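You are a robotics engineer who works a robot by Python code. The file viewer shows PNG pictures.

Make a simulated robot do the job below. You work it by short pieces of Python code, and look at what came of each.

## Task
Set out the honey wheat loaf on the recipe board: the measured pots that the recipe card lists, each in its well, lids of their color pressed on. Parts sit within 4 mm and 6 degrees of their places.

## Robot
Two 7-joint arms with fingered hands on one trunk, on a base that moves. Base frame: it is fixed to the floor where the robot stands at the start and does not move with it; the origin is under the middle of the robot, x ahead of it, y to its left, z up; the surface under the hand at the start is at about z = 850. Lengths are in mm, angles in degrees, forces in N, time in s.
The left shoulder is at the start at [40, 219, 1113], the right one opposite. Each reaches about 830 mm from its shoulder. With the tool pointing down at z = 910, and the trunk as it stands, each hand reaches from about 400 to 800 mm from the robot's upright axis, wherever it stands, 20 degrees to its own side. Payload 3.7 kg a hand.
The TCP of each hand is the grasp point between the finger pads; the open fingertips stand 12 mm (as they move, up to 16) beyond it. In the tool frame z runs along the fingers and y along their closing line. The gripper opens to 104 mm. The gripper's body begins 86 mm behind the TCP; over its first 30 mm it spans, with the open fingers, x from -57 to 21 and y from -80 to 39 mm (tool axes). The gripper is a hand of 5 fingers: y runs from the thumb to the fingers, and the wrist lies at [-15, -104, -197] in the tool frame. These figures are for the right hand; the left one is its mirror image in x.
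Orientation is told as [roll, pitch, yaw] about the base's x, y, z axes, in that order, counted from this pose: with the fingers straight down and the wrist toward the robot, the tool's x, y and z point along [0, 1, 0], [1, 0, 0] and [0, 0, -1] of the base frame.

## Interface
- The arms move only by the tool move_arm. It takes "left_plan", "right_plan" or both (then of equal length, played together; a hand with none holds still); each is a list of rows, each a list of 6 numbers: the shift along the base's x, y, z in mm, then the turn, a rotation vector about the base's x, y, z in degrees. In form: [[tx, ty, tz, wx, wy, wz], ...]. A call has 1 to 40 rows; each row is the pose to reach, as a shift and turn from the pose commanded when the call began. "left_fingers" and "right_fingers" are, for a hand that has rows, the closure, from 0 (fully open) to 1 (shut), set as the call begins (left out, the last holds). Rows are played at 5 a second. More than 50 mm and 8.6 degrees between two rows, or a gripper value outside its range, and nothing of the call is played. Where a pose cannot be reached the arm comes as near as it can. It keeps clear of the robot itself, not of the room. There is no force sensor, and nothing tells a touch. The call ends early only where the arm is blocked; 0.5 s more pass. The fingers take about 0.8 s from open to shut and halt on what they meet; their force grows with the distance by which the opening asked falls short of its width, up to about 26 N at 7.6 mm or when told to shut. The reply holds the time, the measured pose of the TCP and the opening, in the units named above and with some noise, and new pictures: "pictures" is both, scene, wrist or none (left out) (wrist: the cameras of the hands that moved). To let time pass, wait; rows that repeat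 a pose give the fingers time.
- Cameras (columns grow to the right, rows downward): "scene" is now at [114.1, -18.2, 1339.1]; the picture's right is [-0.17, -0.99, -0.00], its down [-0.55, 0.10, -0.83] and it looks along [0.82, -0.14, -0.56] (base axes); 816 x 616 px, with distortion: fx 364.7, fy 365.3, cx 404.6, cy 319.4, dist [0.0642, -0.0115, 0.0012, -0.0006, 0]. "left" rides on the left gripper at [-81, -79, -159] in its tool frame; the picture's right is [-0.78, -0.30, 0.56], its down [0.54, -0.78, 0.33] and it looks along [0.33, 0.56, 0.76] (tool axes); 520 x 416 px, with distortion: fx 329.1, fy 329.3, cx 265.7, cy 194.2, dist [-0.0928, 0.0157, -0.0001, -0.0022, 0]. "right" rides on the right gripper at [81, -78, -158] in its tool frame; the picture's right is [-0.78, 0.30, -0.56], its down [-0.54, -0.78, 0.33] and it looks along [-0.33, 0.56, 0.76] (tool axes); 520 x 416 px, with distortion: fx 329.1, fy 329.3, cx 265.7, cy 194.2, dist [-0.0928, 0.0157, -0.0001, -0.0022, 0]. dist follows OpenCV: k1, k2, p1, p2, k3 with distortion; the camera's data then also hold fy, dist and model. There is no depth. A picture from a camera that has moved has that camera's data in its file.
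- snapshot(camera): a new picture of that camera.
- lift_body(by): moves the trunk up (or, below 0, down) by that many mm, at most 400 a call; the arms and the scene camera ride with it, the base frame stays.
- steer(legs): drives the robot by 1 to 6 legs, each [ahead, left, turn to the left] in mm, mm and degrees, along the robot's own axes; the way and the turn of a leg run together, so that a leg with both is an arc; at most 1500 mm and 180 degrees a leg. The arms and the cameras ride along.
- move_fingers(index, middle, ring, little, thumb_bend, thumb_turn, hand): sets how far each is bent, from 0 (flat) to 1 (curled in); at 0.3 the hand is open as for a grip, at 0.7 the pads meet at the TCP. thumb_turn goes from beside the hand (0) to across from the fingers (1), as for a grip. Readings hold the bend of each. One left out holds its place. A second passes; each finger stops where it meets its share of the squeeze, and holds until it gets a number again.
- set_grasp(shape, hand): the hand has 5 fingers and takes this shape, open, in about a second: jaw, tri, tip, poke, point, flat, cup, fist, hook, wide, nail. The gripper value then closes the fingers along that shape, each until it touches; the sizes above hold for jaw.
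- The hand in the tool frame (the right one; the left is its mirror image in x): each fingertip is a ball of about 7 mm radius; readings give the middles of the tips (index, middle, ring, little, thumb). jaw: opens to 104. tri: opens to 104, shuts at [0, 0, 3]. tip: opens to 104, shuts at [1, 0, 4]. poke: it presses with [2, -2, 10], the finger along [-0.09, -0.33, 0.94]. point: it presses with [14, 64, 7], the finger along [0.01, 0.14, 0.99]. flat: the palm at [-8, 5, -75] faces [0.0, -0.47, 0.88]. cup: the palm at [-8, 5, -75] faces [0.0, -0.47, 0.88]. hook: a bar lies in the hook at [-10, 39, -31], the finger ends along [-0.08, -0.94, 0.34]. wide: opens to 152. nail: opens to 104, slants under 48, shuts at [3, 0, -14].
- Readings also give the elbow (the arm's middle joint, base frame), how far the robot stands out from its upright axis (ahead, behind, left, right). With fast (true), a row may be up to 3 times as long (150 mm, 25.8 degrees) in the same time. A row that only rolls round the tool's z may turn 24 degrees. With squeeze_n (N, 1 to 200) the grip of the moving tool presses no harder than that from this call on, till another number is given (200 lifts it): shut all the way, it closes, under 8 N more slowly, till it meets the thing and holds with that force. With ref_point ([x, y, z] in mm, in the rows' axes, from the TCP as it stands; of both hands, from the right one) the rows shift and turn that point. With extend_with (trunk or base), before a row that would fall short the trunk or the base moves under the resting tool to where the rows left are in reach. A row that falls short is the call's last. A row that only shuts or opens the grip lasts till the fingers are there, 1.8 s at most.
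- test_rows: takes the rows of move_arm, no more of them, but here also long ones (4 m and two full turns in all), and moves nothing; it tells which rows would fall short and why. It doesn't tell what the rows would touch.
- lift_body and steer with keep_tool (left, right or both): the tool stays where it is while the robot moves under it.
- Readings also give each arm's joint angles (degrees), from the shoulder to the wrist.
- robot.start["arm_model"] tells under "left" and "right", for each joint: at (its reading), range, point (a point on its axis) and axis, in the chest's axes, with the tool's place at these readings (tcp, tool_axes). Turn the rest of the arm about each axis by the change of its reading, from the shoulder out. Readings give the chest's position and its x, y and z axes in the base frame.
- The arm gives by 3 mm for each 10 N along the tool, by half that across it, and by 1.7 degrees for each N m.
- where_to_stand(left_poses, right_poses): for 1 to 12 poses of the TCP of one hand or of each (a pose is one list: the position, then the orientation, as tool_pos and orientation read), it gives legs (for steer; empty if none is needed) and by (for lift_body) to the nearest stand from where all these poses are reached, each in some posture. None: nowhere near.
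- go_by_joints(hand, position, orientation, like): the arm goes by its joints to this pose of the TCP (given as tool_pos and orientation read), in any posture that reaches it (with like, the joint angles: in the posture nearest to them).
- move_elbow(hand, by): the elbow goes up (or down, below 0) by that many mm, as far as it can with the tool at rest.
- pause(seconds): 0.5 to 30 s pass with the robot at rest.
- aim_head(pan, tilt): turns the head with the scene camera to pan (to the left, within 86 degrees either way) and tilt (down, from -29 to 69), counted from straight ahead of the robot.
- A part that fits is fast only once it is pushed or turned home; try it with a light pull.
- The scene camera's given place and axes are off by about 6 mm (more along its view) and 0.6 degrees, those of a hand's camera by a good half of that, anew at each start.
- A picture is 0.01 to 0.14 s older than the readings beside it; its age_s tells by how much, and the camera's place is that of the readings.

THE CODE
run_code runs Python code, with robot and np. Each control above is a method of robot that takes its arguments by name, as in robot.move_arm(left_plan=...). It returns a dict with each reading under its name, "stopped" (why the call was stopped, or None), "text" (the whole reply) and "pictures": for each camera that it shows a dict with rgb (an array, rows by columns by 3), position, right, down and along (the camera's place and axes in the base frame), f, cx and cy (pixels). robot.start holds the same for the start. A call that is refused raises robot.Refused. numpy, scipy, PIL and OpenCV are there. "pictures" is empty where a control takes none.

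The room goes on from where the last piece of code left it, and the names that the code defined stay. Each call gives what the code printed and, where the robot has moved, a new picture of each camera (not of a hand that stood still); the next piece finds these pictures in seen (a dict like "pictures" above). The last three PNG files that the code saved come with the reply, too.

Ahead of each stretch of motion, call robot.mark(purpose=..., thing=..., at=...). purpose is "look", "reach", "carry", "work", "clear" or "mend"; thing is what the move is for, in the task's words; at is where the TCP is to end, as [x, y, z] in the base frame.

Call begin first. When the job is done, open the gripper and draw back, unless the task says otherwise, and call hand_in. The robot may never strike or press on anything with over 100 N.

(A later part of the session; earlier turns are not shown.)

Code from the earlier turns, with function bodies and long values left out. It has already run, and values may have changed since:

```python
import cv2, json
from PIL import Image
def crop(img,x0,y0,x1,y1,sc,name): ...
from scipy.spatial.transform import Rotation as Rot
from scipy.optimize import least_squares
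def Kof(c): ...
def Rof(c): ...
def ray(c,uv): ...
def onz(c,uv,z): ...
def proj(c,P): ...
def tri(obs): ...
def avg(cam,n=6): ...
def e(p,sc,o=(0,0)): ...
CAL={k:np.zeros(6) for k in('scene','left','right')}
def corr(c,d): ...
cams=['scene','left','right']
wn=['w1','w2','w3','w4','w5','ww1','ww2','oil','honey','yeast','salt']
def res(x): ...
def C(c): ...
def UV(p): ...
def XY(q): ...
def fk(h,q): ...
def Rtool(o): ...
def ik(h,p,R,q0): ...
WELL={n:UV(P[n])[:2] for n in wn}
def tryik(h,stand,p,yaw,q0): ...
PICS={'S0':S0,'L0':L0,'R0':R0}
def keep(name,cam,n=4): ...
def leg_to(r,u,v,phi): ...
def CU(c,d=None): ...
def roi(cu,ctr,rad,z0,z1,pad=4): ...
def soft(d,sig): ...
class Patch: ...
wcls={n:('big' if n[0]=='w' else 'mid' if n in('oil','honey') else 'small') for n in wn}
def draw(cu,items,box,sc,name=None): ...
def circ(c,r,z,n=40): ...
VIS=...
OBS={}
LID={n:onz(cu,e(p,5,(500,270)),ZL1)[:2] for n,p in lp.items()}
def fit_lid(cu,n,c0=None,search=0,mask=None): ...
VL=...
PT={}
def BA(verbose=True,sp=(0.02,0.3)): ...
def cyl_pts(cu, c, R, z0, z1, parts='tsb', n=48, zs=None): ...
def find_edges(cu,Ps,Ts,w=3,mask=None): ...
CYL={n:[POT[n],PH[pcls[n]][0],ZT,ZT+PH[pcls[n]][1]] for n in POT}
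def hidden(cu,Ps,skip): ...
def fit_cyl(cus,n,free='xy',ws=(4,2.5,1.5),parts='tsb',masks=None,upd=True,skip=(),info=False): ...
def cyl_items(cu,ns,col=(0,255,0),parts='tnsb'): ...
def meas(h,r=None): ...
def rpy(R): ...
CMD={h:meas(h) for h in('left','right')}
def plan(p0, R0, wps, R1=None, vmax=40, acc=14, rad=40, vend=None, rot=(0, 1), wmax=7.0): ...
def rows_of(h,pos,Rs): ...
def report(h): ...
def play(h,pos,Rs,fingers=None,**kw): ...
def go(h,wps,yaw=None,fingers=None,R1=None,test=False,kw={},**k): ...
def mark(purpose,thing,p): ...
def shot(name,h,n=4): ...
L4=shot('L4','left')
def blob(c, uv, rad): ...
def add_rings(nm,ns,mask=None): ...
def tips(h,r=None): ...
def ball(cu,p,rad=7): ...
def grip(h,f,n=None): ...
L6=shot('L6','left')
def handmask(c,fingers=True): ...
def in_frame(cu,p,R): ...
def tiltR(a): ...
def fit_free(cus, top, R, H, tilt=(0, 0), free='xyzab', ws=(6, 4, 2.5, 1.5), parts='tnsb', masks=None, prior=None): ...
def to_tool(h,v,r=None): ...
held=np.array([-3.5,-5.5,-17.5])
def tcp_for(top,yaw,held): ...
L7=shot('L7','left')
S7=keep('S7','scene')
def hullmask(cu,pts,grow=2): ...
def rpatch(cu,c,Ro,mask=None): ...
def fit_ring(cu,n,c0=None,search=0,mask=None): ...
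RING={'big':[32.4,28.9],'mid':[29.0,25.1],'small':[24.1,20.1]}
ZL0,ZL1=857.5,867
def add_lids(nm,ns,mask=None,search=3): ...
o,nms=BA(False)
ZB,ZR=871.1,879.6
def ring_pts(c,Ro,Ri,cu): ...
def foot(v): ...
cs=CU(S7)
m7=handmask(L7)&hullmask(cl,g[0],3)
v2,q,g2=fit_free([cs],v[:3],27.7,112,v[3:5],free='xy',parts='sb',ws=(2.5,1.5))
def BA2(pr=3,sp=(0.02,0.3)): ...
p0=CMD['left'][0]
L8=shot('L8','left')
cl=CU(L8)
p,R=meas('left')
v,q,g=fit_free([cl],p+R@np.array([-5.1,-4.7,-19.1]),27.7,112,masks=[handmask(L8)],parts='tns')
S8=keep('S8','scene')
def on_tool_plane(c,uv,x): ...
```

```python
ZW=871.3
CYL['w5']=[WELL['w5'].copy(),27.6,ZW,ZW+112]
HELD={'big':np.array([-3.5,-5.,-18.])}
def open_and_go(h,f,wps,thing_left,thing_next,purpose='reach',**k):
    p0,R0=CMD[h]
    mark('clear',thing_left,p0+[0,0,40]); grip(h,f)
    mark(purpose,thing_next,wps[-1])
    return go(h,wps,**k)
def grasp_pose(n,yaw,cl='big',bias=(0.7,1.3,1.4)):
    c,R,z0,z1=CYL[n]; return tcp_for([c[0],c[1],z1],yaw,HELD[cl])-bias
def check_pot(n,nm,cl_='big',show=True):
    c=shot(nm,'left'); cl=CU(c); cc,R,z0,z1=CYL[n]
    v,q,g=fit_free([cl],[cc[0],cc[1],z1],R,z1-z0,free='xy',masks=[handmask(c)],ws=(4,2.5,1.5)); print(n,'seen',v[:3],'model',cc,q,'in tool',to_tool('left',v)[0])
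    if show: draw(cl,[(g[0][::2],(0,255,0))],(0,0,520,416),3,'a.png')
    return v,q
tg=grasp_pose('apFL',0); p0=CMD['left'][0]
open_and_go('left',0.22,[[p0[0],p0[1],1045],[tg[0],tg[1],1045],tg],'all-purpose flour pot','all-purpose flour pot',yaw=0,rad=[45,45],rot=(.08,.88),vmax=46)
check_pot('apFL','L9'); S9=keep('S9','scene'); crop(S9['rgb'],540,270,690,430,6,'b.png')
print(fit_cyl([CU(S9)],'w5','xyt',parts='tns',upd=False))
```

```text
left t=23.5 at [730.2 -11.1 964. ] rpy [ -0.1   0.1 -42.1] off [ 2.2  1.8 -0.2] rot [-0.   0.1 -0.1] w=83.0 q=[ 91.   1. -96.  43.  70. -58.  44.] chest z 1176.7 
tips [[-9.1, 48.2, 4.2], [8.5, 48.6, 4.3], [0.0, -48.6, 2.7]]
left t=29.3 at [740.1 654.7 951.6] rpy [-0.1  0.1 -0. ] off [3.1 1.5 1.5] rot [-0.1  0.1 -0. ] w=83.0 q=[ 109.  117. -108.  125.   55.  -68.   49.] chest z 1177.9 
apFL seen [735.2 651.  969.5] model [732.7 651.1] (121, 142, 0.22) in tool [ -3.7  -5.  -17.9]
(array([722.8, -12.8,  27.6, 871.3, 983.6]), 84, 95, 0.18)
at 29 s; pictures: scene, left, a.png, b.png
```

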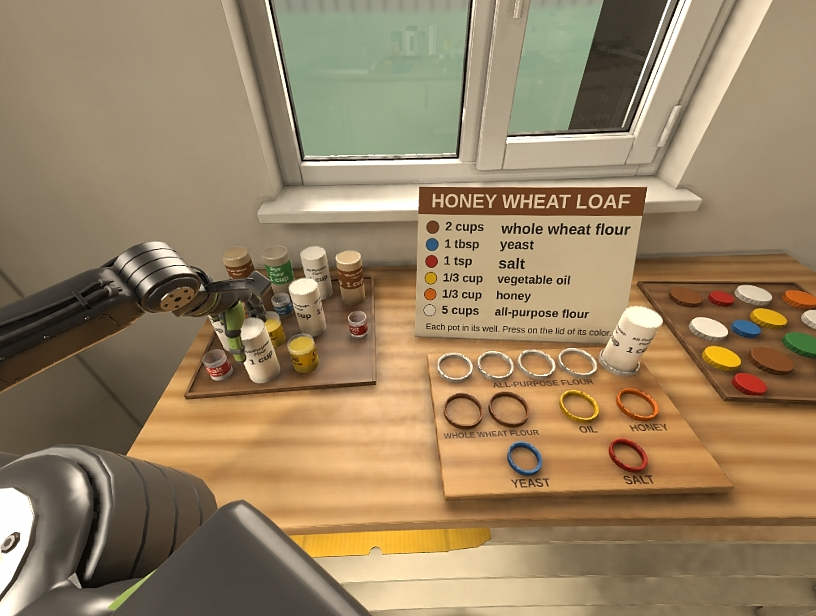

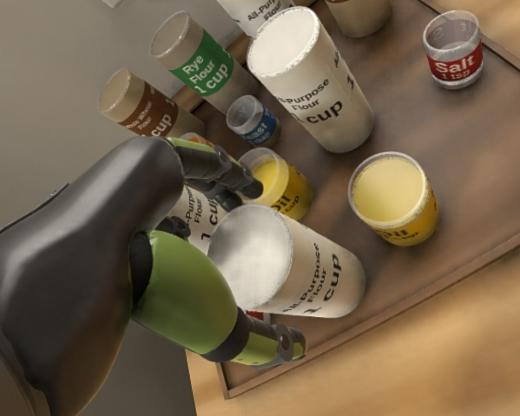

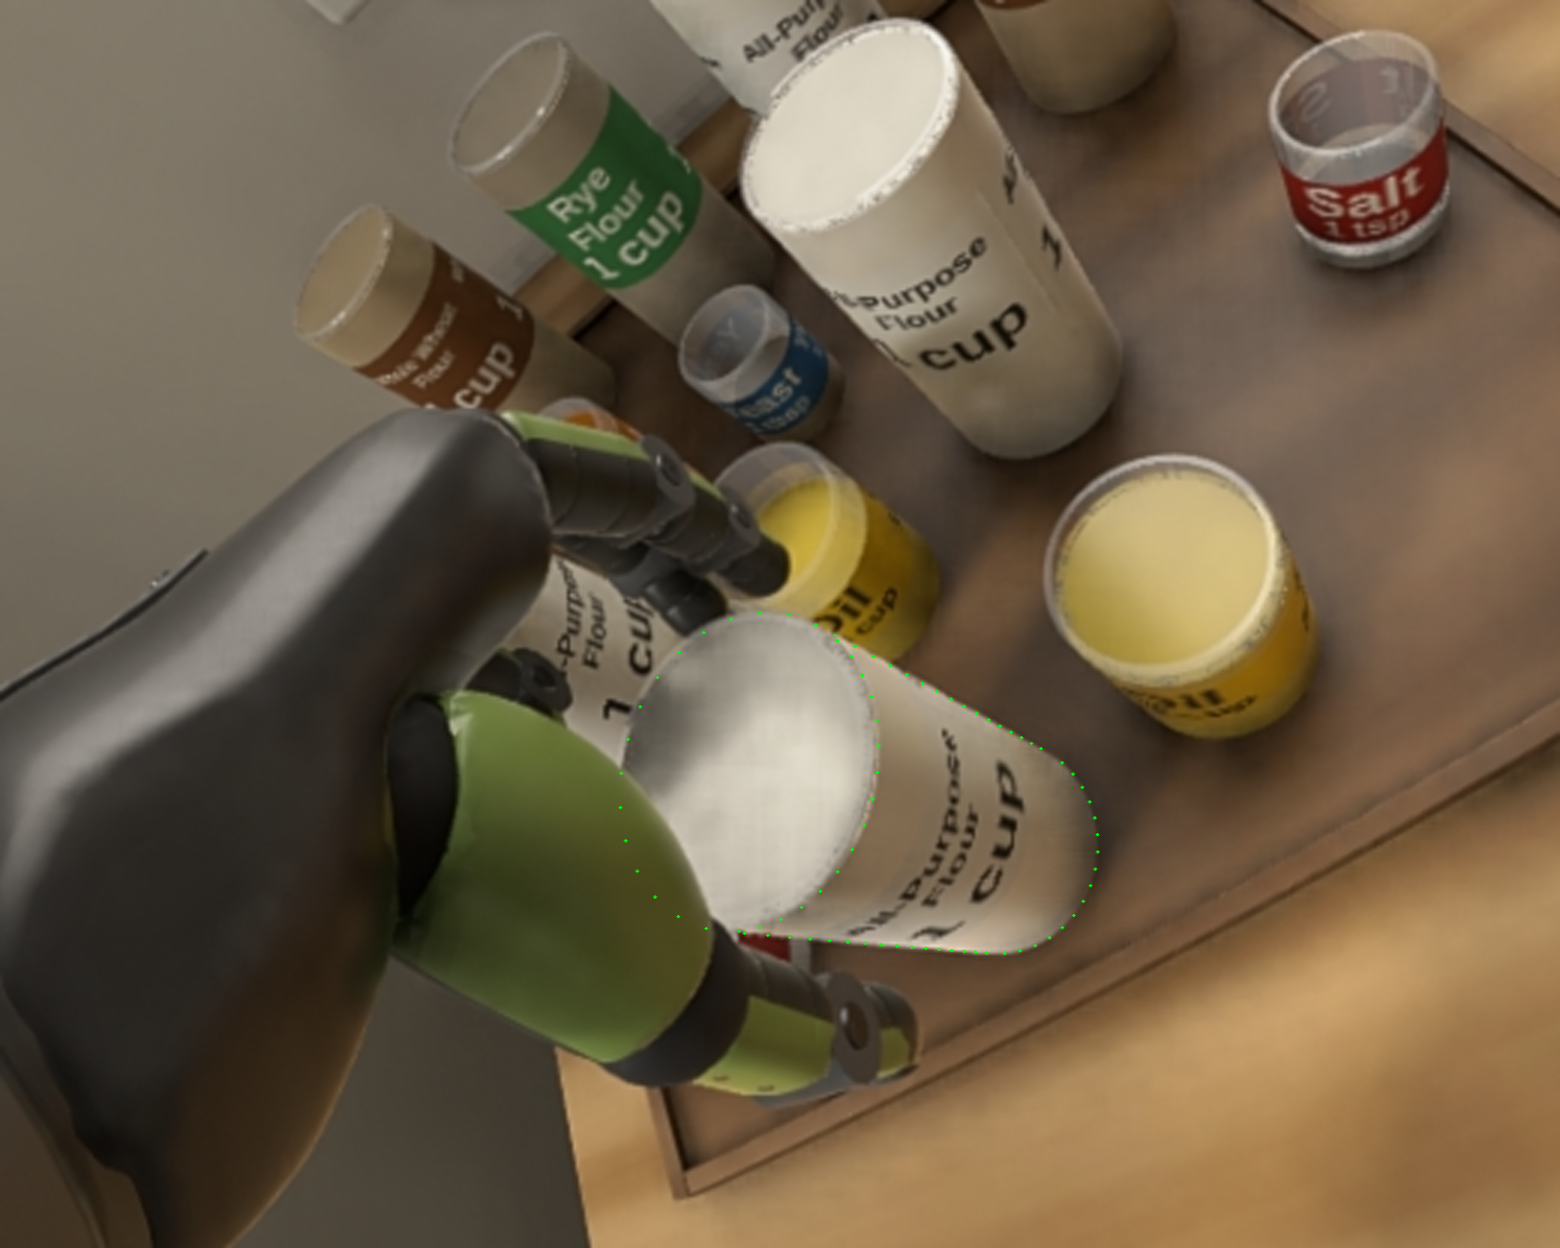

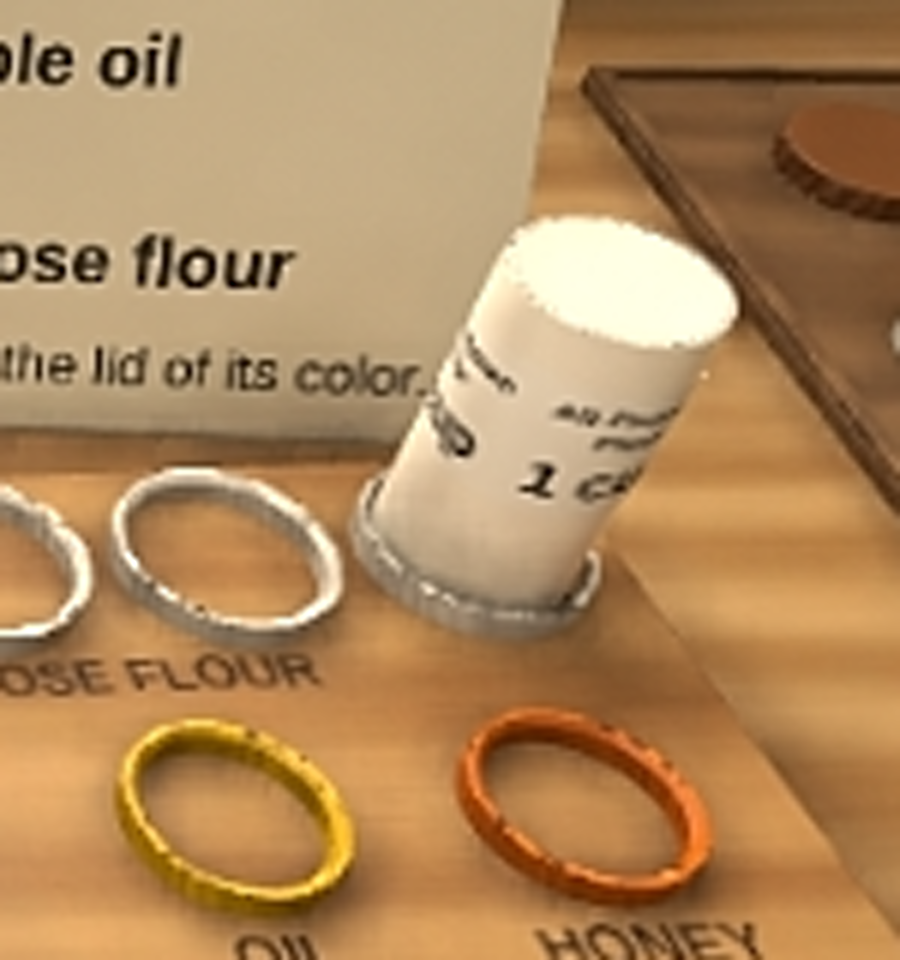

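```python
def unwrap(c,n,name=None,sc=8,cyl=None):
    cu=CU(c); cc,R,z0,z1=cyl or CYL[n]; d=cu['position'][:2]-cc; a0=np.arctan2(d[1],d[0])
    A,Z=np.meshgrid(a0+np.arange(-1.4*R,1.4*R,1/sc)/R,np.arange(z1,z0,-1/sc))
    q=proj(cu,np.c_[cc[0]+R*np.cos(A.ravel()),cc[1]+R*np.sin(A.ravel()),Z.ravel()]).astype(np.float32).reshape(*A.shape,2)
    im=cv2.remap(c['rgb'],q[...,0],q[...,1],cv2.INTER_CUBIC)
    if name: Image.fromarray(im).save(name)
    return im
def sheet(ims,name):
    H=max(i.shape[0] for i in ims); Image.fromarray(np.hstack([np.pad(i,((0,H-i.shape[0]),(0,6),(0,0))) for i in ims])).save(name)
sheet([unwrap(PICS['L9'],'saltR'),unwrap(PICS['L9'],'oilF',sc=6),unwrap(PICS['L9'],'oilM',sc=6),unwrap(PICS['L9'],'yeast')],'b.png')
def sync(h):
    p,R=meas(h); CMD[h]=(p,CMD[h][1])
ZC={'big':ZW}
def carry(n,well,yaw,via,thing,zc,nm,cl='big',sq=12,rad=None,lift=None,rot=(.1,.9),vmax=40,acc=11):
    c,R,z0,z1=CYL.pop(n); H=z1-z0
    grip('left',1,sq); sync('left')
    cg=shot(nm+'g','left',2); p,Rt=meas('left')
    v,q,g=fit_free([CU(cg)],[c[0],c[1],z1],R,H,free='xy',masks=[handmask(cg)],ws=(8,5,2.5,1.5)); hd=to_tool('left',v)[0]; print('gripped',v[:3],q,hd)
    w=WELL[well]; tg=tcp_for([w[0],w[1],ZR+7+H],yaw,hd); p0=CMD['left'][0]
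    mark('carry',thing,tg-[0,0,15])
    wps=[[p0[0],p0[1],lift or zc]]+[list(x) for x in via]+[[tg[0],tg[1],zc if not via else min(via[-1][2],zc)],tg]
    go('left',wps,yaw=yaw,rad=rad or [30]+[70]*len(via)+[22],rot=rot,vmax=vmax,acc=acc)
    return hover(nm,well,hd,R,H)
def hover(nm,well,hd,R,H,parts='tnsb'):
    c=shot(nm,'left'); cl=CU(c); p,Rt=meas('left'); hm=handmask(c)
    v,q,g=fit_free([cl],p+Rt@hd,R,H,masks=[hm],parts=parts,prior=[.01,.01,1.5,.05,.05,1,1]); print('held',v,q,to_tool('left',v)[0],'foot',foot(v))
    m=hm&hullmask(cl,g[0],3)
    for k,(cc,r_,z0,z1) in CYL.items():
        if k in WELL:
            pp=np.vstack([circ(cc,r_,z0),circ(cc,r_,z1)])
            if (((pp-cl['position'])@Rof(cl)[2])>30).all() and np.abs(proj(cl,pp)).max()<1500: m&=hullmask(cl,pp,2)
    offs={}
    for n in wn:
        if n in CYL or np.linalg.norm(WELL[n]-WELL[well])>160: continue
        qq=proj(cl,circ(WELL[n],RING[wcls[n]][0],ZR)).round().astype(int); ins=(qq[:,0]>0)&(qq[:,0]<519)&(qq[:,1]>0)&(qq[:,1]<415)
        fr=m[qq[ins,1],qq[ins,0]].sum()/40
        if fr>.35: cc,rm,ok=fit_ring(cl,n,mask=m); offs[n]=(cc-WELL[n],fr); print('  ring',n,cc-WELL[n],round(fr,2),round(rm,1))
    o=np.average([x[0] for x in offs.values()],0,[x[1]**2 for x in offs.values()]) if offs else np.zeros(2)
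    d=WELL[well]+o-foot(v)[:2]; print('correction',d,'foot over board',round(foot(v)[2]-ZW,1))
    cs=CU(keep(nm+'s','scene',2)); v2,q2,g2=fit_free([cs],v[:3],R,H,v[3:5],free='xy',parts='sb',ws=(2.5,1.5)); print('scene correction',WELL[well]-foot(v2)[:2],q2)
    draw(cl,[(g[0][::2],(0,255,0))]+[(circ(WELL[well]+o,rr,ZR),(255,0,0)) for rr in RING[wcls[well]]],(120,100,520,416),3,'a.png')
    return dict(d=d,v=v,h=foot(v)[2]-ZW,well=well,R=R,H=H)
hv=carry('apFL','w4',-38,[(700,480,1030)],'all-purpose flour pot',1035,'L10',lift=1045)
```

```text
left t=31.4 at [740.  654.6 951.3] rpy [-0.1  0.1 -0. ] off [3.  1.3 1.2] rot [-0.1  0.1 -0. ] w=46.5 q=[ 109.  117. -108.  125.   55.  -68.   49.] chest z 1177.9 
tips [[-9.2, 27.9, 3.9], [9.4, 24.6, 4.2], [0.5, -36.3, 3.3]]
gripped [733.7 651.4 969.5] (105, 111, 0.23) [ -3.2  -6.3 -18.2]
left t=37.5 at [724.7  63.3 981.6] rpy [ -0.1   0.2 -38.1] off [-2.2  0.8  1.2] rot [ 0.   0.2 -0.1] w=43.9 q=[ 95.  17. -98.  71.  65. -64.  60.] chest z 1178.3 
held [ 719.1   62.7 1002.5   -0.1    0.1   27.6  112. ] (83, 113, 0.24) [ -4.   -4.1 -20.9] foot [718.8  62.6 890.5]
  ring w3 [0.2 0.4] 0.68 6.7
  ring w4 [-0.9  0.1] 0.52 4.8
  ring oil [-0.1  0.5] 0.62 5.1
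correction [1.  1.6] foot over board 19.2
scene correction [2.7 0.1] (75, 95, 0.14)
at 38 s; pictures: scene, left, b.png, a.png
```

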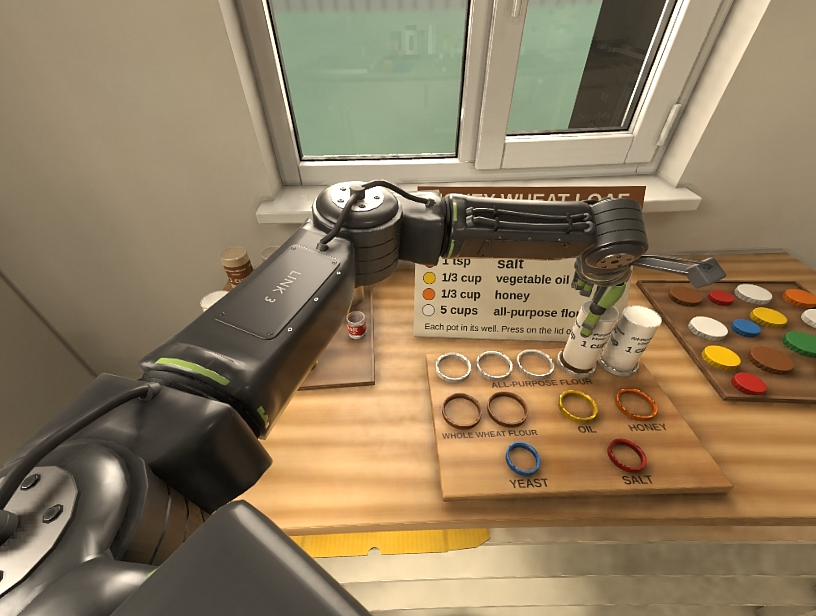

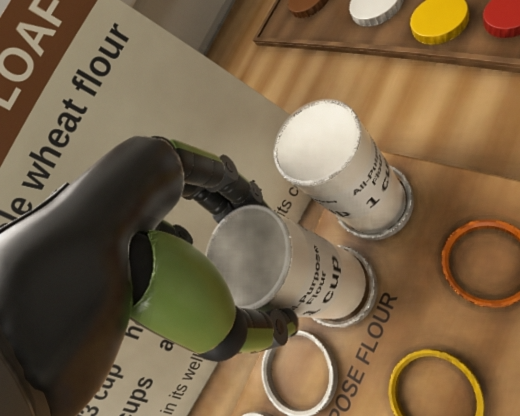

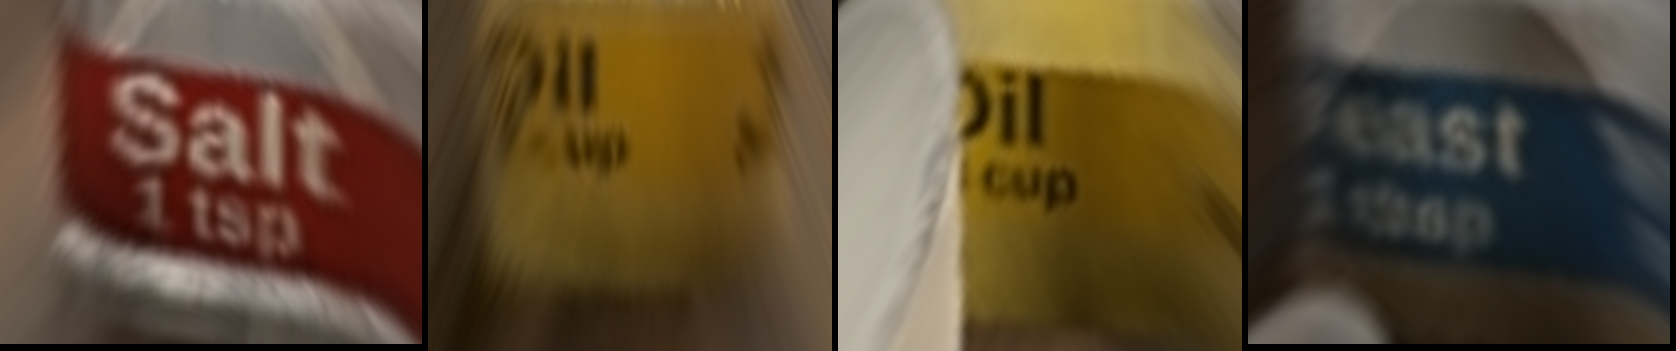

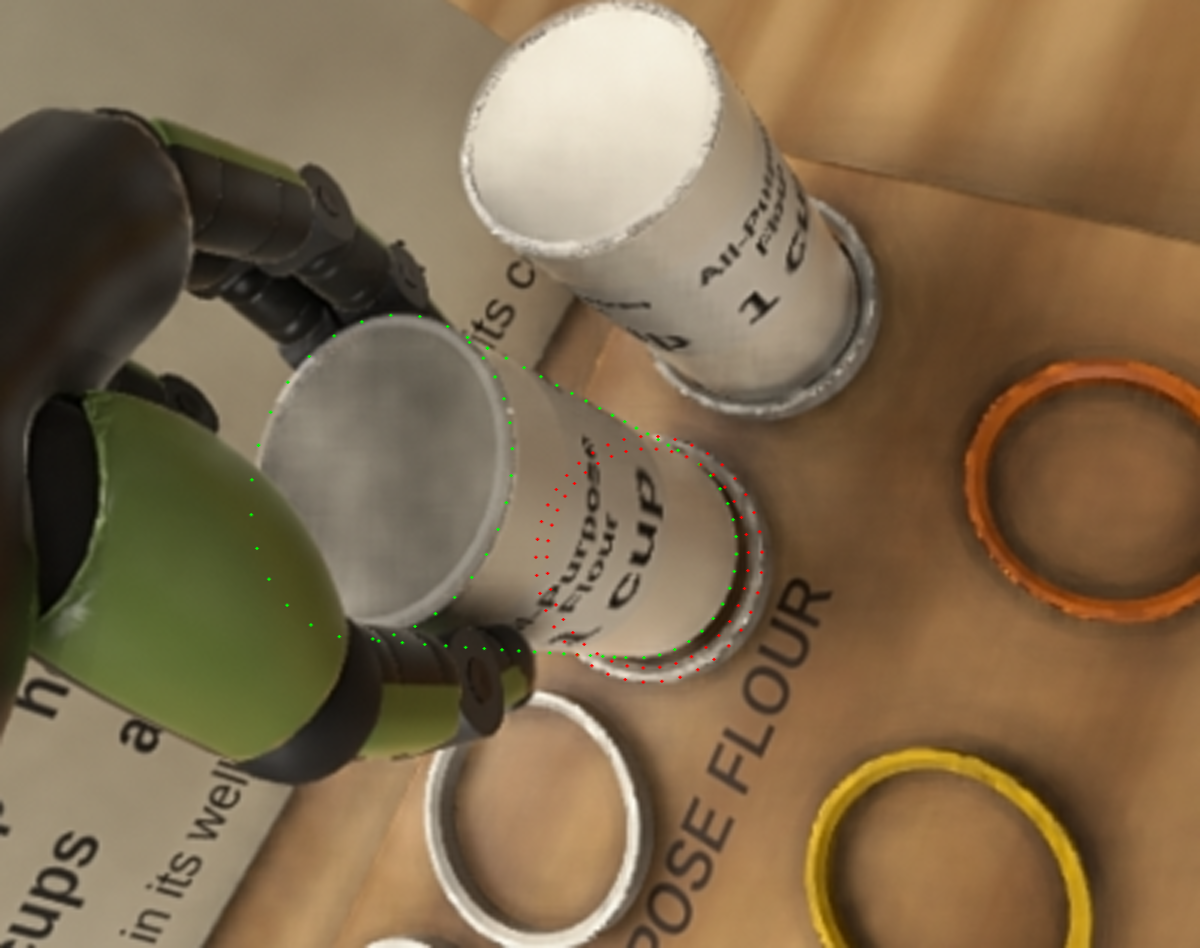

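```python
ZT=857.0; ZW=871.5
def hover(nm,well,hd,R,H,parts='tnsb',new=True):
    c=shot(nm,'left') if new else PICS[nm]; cl=CU(c); p,Rt=meas('left'); hm=handmask(c)
    v,q,g=fit_free([cl],p+Rt@hd,R,H,masks=[hm],parts=parts,free='xyab',prior=[.01,.01,1.5,.1,.1,1,1]); print('held',v,q,to_tool('left',v)[0],'foot',foot(v))
    m=hm&hullmask(cl,g[0],3)
    for k,(cc,r_,z0,z1) in CYL.items():
        if k in WELL:
            pp=np.vstack([circ(cc,r_,z0),circ(cc,r_,z1)])
            if (((pp-cl['position'])@Rof(cl)[2])>30).all() and np.abs(proj(cl,pp)).max()<1500: m&=hullmask(cl,pp,2)
    offs={}
    for n in wn:
        if n in CYL or np.linalg.norm(WELL[n]-WELL[well])>160: continue
        qq=proj(cl,circ(WELL[n],RING[wcls[n]][0],ZR)).round().astype(int); ins=(qq[:,0]>0)&(qq[:,0]<519)&(qq[:,1]>0)&(qq[:,1]<415)
        fr=m[qq[ins,1],qq[ins,0]].sum()/40
        if fr>.35: cc,rm,ok=fit_ring(cl,n,mask=m); offs[n]=(cc-WELL[n],fr); print('  ring',n,cc-WELL[n],round(fr,2),round(rm,1))
    o=np.average([x[0] for x in offs.values()],0,[x[1]**2 for x in offs.values()]) if offs else np.zeros(2)
    d=WELL[well]+o-foot(v)[:2]; print('correction',d,'foot over board',round(foot(v)[2]-ZW,1))
    cs=CU(keep(nm+'s','scene',2)); v2,q2,g2=fit_free([cs],v[:3],R,H,v[3:5],free='xy',parts='sb',ws=(2.5,1.5)); ds=WELL[well]-foot(v2)[:2]; print('scene correction',ds,q2)
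    draw(cl,[(g[0][::2],(0,255,0))]+[(circ(WELL[well]+o,rr,ZR),(255,0,0)) for rr in RING[wcls[well]]],(120,100,520,416),3,'a.png')
    return dict(d=d,ds=ds,v=v,h=foot(v)[2]-ZW,well=well,R=R,H=H)
hv=hover('L10','w4',np.array([-3.2,-6.3,-18.2]),27.6,112,new=False)
def lower(hv,d=None,extra=0.8):
    d=hv['d'] if d is None else d; sync('left'); p0=CMD['left'][0]; R0=meas('left')[1]
    go('left',[p0+[d[0],d[1],-3],p0+[d[0],d[1],-hv['h']-extra]],vmax=7,acc=5,rad=2)
    p,R=meas('left'); short=p[2]-CMD['left'][0][2]; ang=np.degrees(Rot.from_matrix(R@R0.T).magnitude())
    print('short by',round(short,1),'turned',round(ang,2))
    CYL[hv['well']]=[WELL[hv['well']].copy(),hv['R'],ZW,ZW+hv['H']]
    c=shot('tmp','left',2); crop(c['rgb'],180,140,440,380,4,'b.png')
    return short<2.6 and ang<.6
lower(hv,(hv['d']+hv['ds'])/2)
```

```text
held [720.2  62.4 999.8   0.3   0.3  27.6 112. ] (96, 116, 0.14) [ -3.6  -3.1 -18.2] foot [719.6  62.9 887.8]
  ring w3 [0.2 0.4] 0.68 6.7
  ring w4 [-0.9  0.1] 0.52 4.9
  ring oil [-0.1  0.5] 0.62 5.1
correction [0.3 1.3] foot over board 16.3
scene correction [0.5 1.5] (75, 95, 0.14)
left t=38.6 at [724.4  65.7 965. ] rpy [ -0.2   0.2 -38.1] off [-0.7  1.   0.5] rot [-0.   0.3 -0.1] w=43.9 q=[ 94.  17. -99.  71.  64. -62.  62.] chest z 1178.3 
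short by 0.5 turned 0.1
at 39 s; pictures: scene, left, a.png, b.png
```

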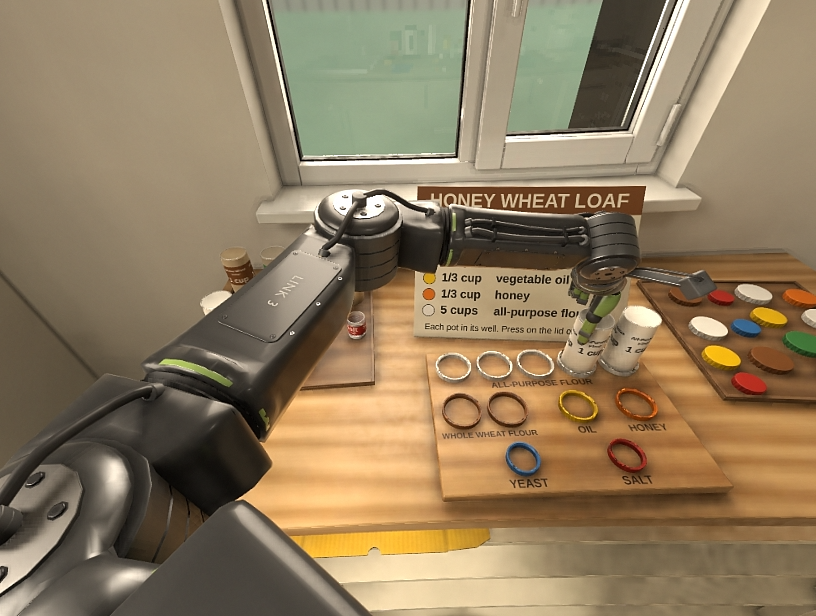

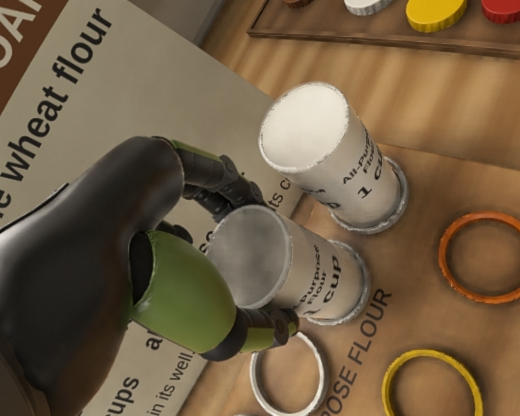

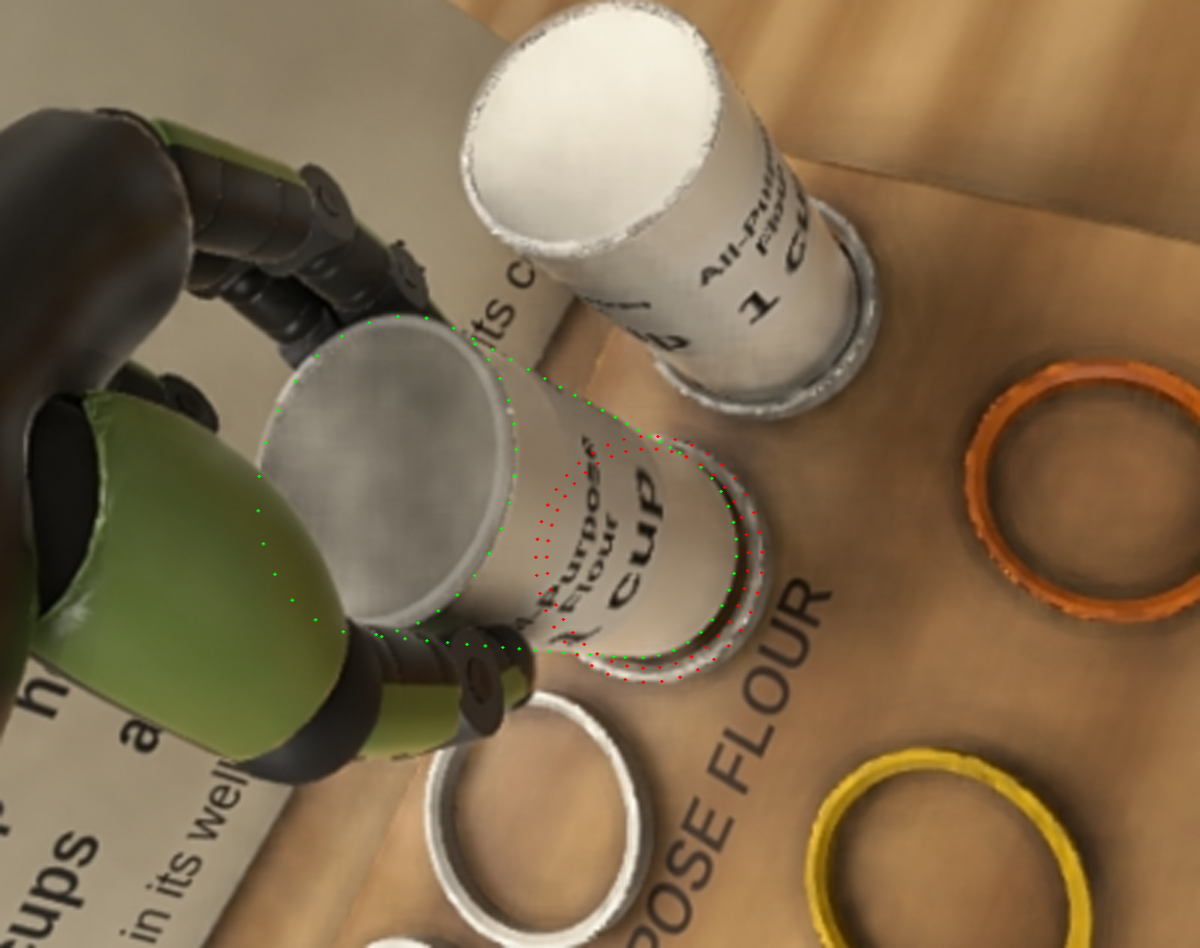

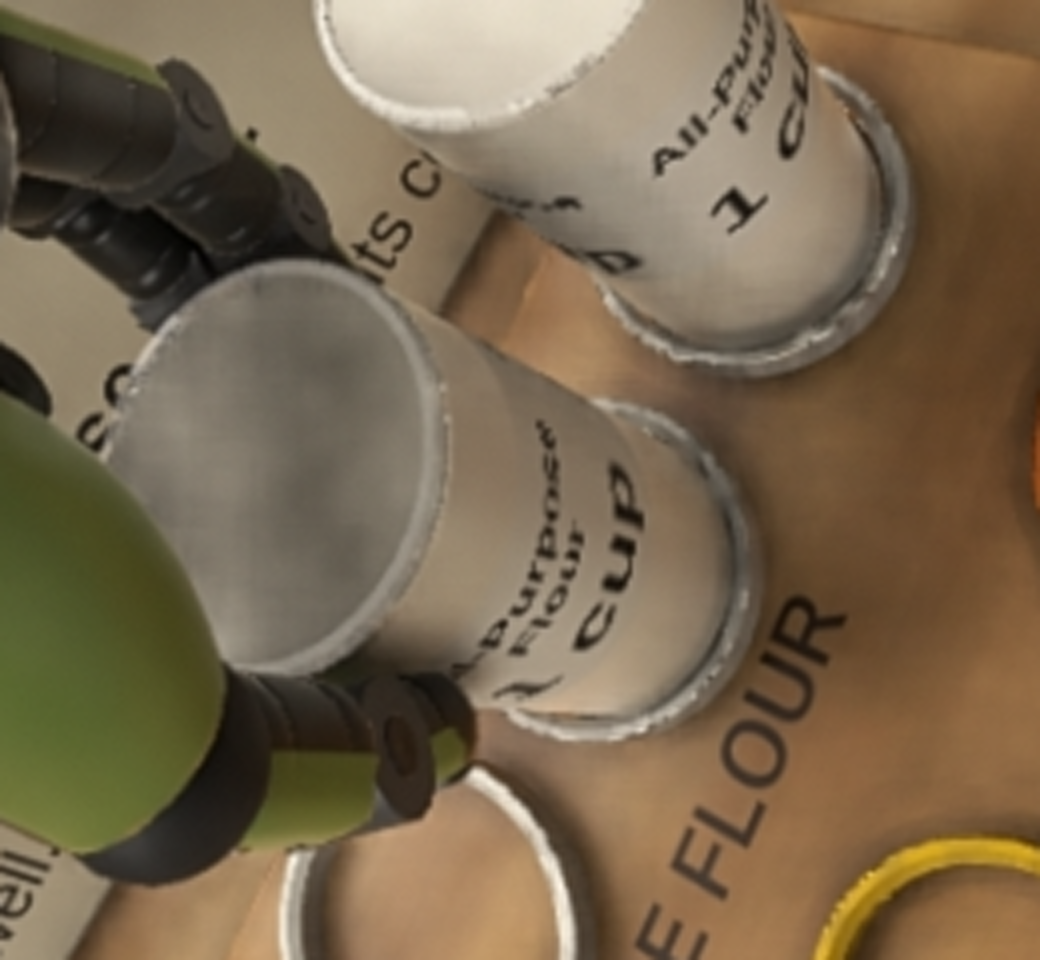

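```python
def next_pot(n,yaw,thing_left,thing,nm,zt=1045,f=0.22,cl='big',via=(),bias=(0.7,1.3,1.4),rot=(.08,.88),rad=None):
    p0,R0=CMD['left']; mark('clear',thing_left,[p0[0],p0[1],zt]); grip('left',f); sync('left'); p0=CMD['left'][0]
    tg=grasp_pose(n,yaw,cl,bias); mark('reach',thing,tg)
    go('left',[[p0[0],p0[1],zt]]+[list(x) for x in via]+[[tg[0],tg[1],via[-1][2] if via else zt],tg],yaw=yaw,rad=rad or [45]+[70]*len(via)+[45],rot=rot,vmax=46)
    v,q=check_pot(n,nm); d=to_tool('left',v)[0]-HELD[cl]
    ok=np.abs(d).max()<4 and q[0]>50
    if ok: CYL[n][0]=v[:2].copy()
    return ok
AP='all-purpose flour pot'
if next_pot('apMR',-5,AP,AP,'L11'):
    Image.open('a.png').save('c.png')
    hv=carry('apMR','w3',-32,[(745,440,1035)],AP,1030,'L12',lift=1045)
```

```text
left t=40.1 at [724.5  66.1 964.6] rpy [ -0.2   0.2 -38.1] off [-0.6  1.4  0.1] rot [-0.   0.3 -0.1] w=80.5 q=[ 94.  17. -99.  71.  64. -62.  61.] chest z 1178.3 
tips [[-8.2, 46.9, 4.1], [8.6, 48.9, 3.5], [0.0, -49.4, 2.8]]
left t=45.5 at [856.6 578.3 949.6] rpy [-0.2  0.  -4.9] off [ 0.5 -3.1 -0.5] rot [-0.2  0.   0.1] w=80.5 q=[  96.   91. -102.  101.   61.  -59.   51.] chest z 1175.5 
apMR seen [853.4 579.7 969.5] model [851.5 579.6] (58, 87, 0.29) in tool [  1.1  -3.3 -19.9]
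at 45 s; pictures: scene, left, a.png
```

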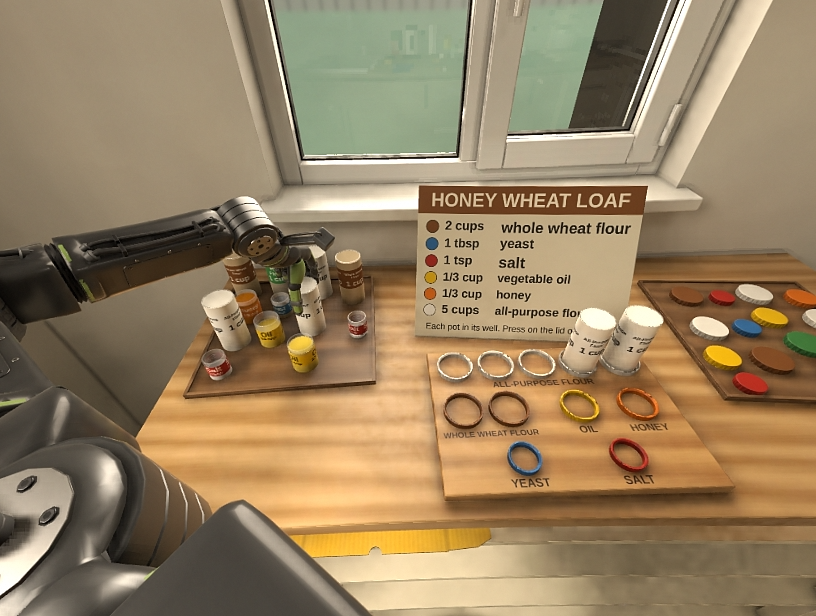

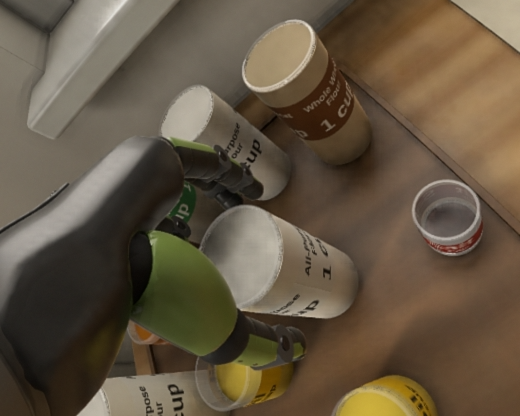

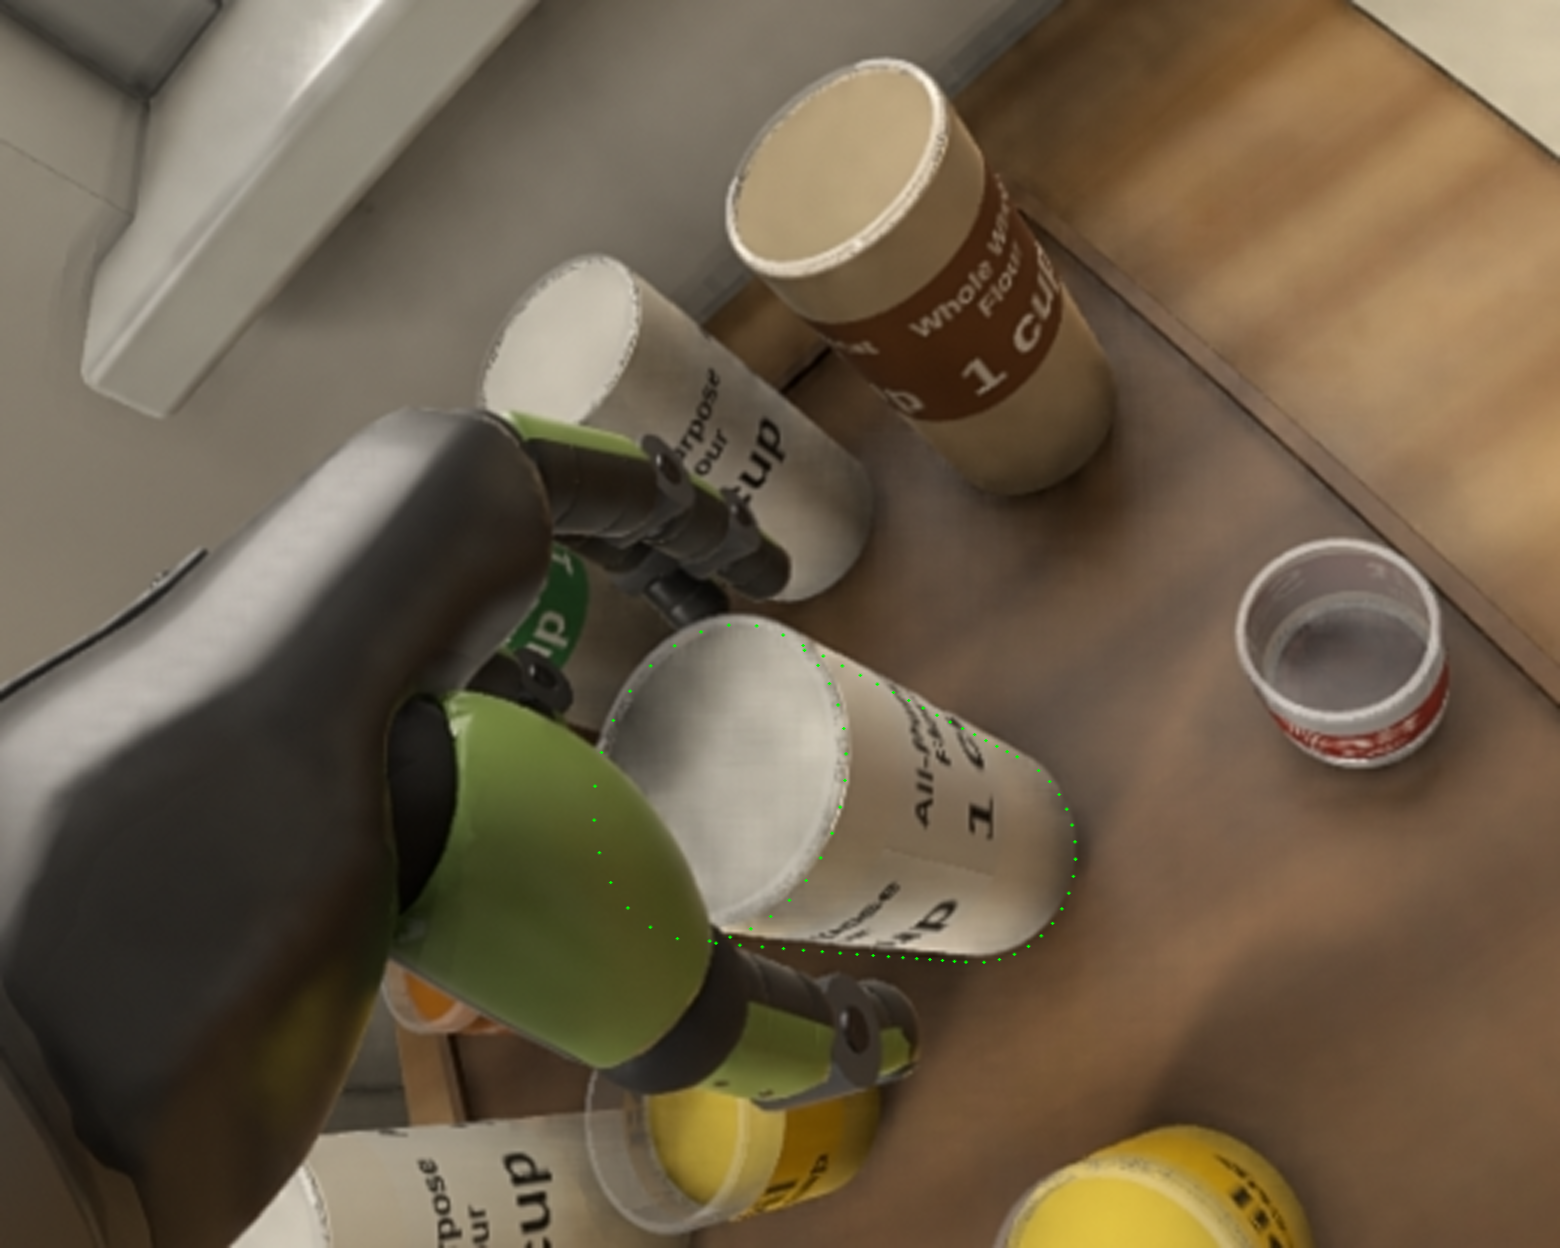

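```python
HELD['big']=np.array([-1.5,-4.,-18.])
CYL['apMR'][0]=np.array([853.4,579.7])
hv=carry('apMR','w3',-32,[(745,440,1035)],AP,1030,'L12',lift=1045)
```

```text
left t=47.2 at [856.7 578.2 949.2] rpy [-0.2  0.  -4.9] off [ 0.6 -3.2 -0.9] rot [-0.2  0.   0.1] w=50.4 q=[  96.   91. -102.  101.   61.  -59.   51.] chest z 1175.5 
tips [[-8.7, 29.7, 3.9], [8.8, 29.5, 3.9], [-0.2, -36.0, 3.8]]
gripped [853.4 578.6 969.5] (92, 113, 0.17) [  0.   -3.3 -20.3]
left t=52.7 at [720.  140.3 977.4] rpy [ -0.2   0.  -32.1] off [-1.2  2.2 -0.9] rot [-0.2  0.1 -0.1] w=46.2 q=[  97.   30. -100.   90.   61.  -69.   72.] chest z 1177.1 
held [720.1 139.9 997.7   0.3   0.3  27.6 112. ] (92, 114, 0.18) [ -0.4   0.3 -20.3] foot [719.6 140.4 885.7]
  ring w2 [0.7 0.6] 0.7 7.3
  ring w3 [-0.1  0. ] 0.55 5.7
  ring oil [0.2 0.3] 0.85 5.7
correction [-0.9 -0.1] foot over board 14.2
scene correction [-1.   0.1] (78, 95, 0.16)
at 53 s; pictures: scene, left, a.png
```

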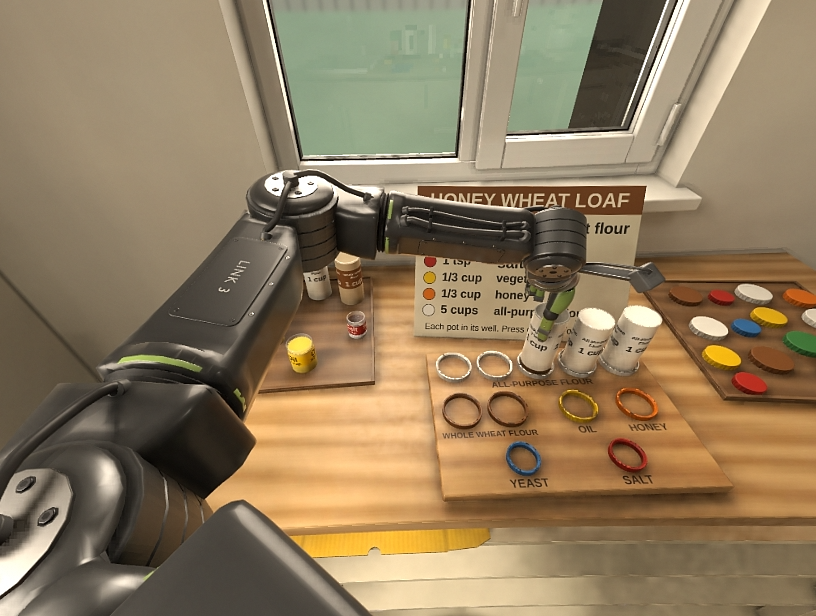

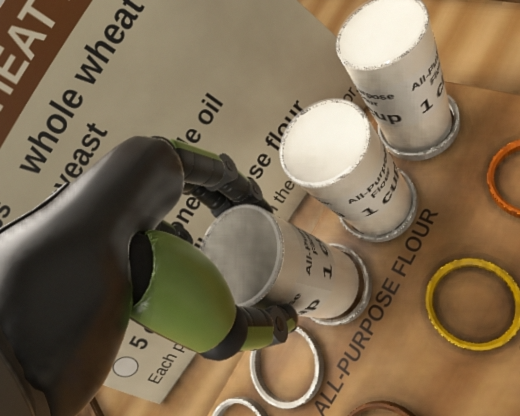

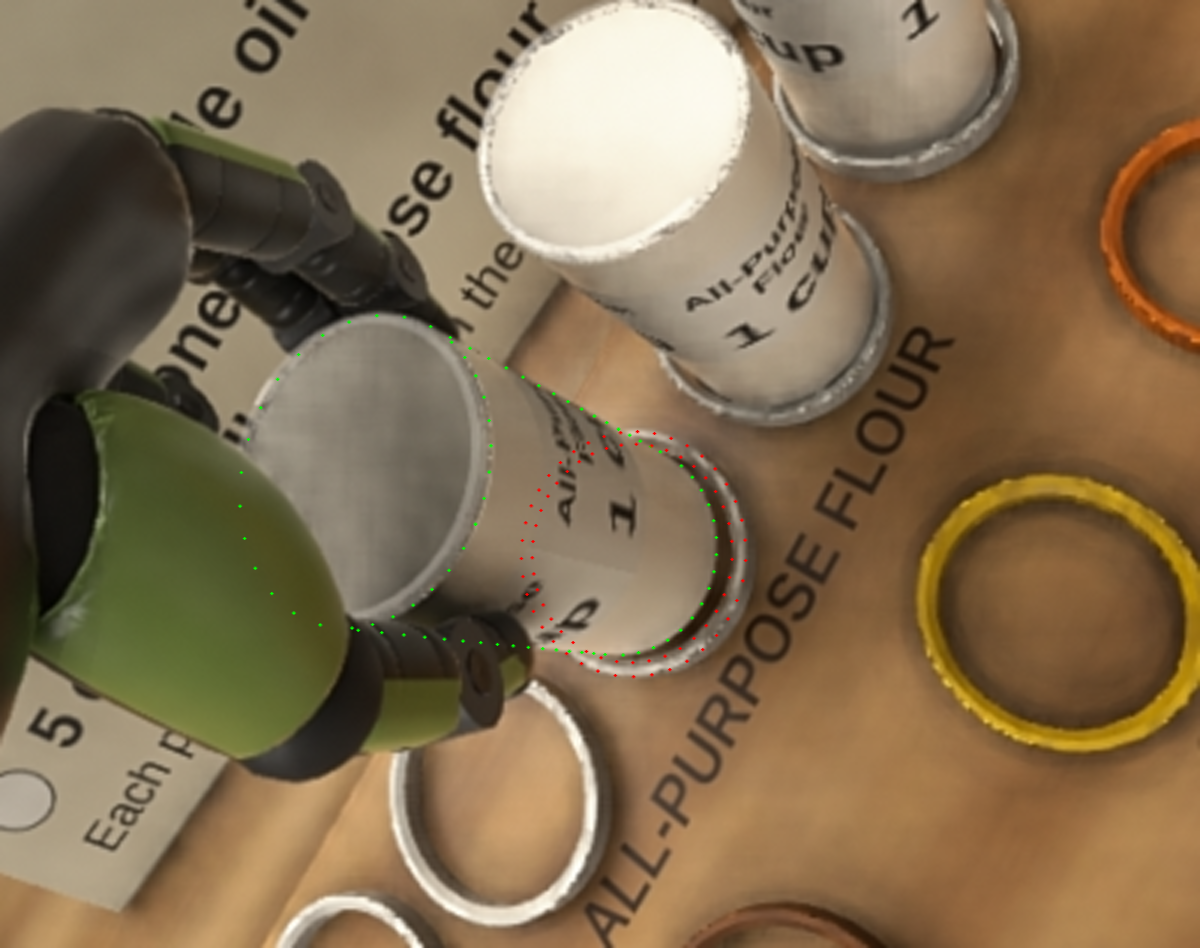

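```python
if lower(hv,(hv['d']+hv['ds'])/2):
    if next_pot('apML',8,AP,AP,'L13',bias=(0,0,0)):
        Image.open('a.png').save('c.png')
        hv=carry('apML','w2',-28,[(735,470,1040)],AP,1030,'L14',lift=1050)
```

```text
left t=53.8 at [720.4 140.1 964. ] rpy [ -0.2   0.1 -32.1] off [ 1.4 -0.2  1.6] rot [-0.1  0.2 -0.1] w=46.2 q=[  95.   30. -100.   90.   59.  -68.   73.] chest z 1177.1 
short by 1.6 turned 0.1
left t=55.3 at [720.4 139.4 964.4] rpy [ -0.2   0.  -32.1] off [ 1.4 -0.9  2. ] rot [-0.2  0.1 -0.1] w=82.1 q=[  95.   30. -100.   90.   59.  -68.   73.] chest z 1177.1 
tips [[-8.5, 45.8, 3.3], [8.3, 48.2, 4.2], [0.3, -48.8, 2.8]]
left t=60.9 at [817.6 729.1 949.6] rpy [-0.3  0.3  7.7] off [-1.9 -0.8 -1.9] rot [-0.3  0.3 -0.3] w=82.1 q=[ 106.  111. -105.  102.   61.  -63.   42.] chest z 1171.6 
apML seen [817.4 728.1 969.5] model [815.8 727.8] (114, 139, 0.27) in tool [ -1.   -0.5 -19.9]
left t=62.8 at [817.6 729.3 949.3] rpy [-0.3  0.3  7.7] off [-1.9 -0.6 -2.2] rot [-0.3  0.3 -0.3] w=49.0 q=[ 106.  111. -105.  102.   61.  -63.   42.] chest z 1171.6 
tips [[-9.3, 31.8, 3.6], [7.5, 29.6, 3.0], [-0.6, -33.0, 2.8]]
gripped [815.9 728.1 969.5] (94, 109, 0.28) [ -1.1  -2.  -20.2]
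left t=68.5 at [721.  215.6 978.2] rpy [  0.1   0.1 -28.1] off [ 1.7 -0.2 -0.2] rot [ 0.1  0.  -0.1] w=46.3 q=[ 97.  42. -98. 104.  59. -74.  76.] chest z 1168.1 
held [721.4 214.1 998.4  -0.1   1.3  27.6 112. ] (94, 117, 0.16) [ -1.2   1.  -20.2] foot [718.9 213.8 886.4]
  ring w1 [-0.4  1.1] 0.68 7.4
  ring w2 [-1.3  0.7] 0.5 6.0
  ring ww2 [-0.3  0.4] 0.85 3.1
  ring oil [-0.8  1.1] 0.42 5.0
correction [-2.3  2.7] foot over board 14.9
scene correction [-2.9  3.6] (78, 95, 0.18)
at 69 s; pictures: scene, left, b.png, c.png, a.png
```

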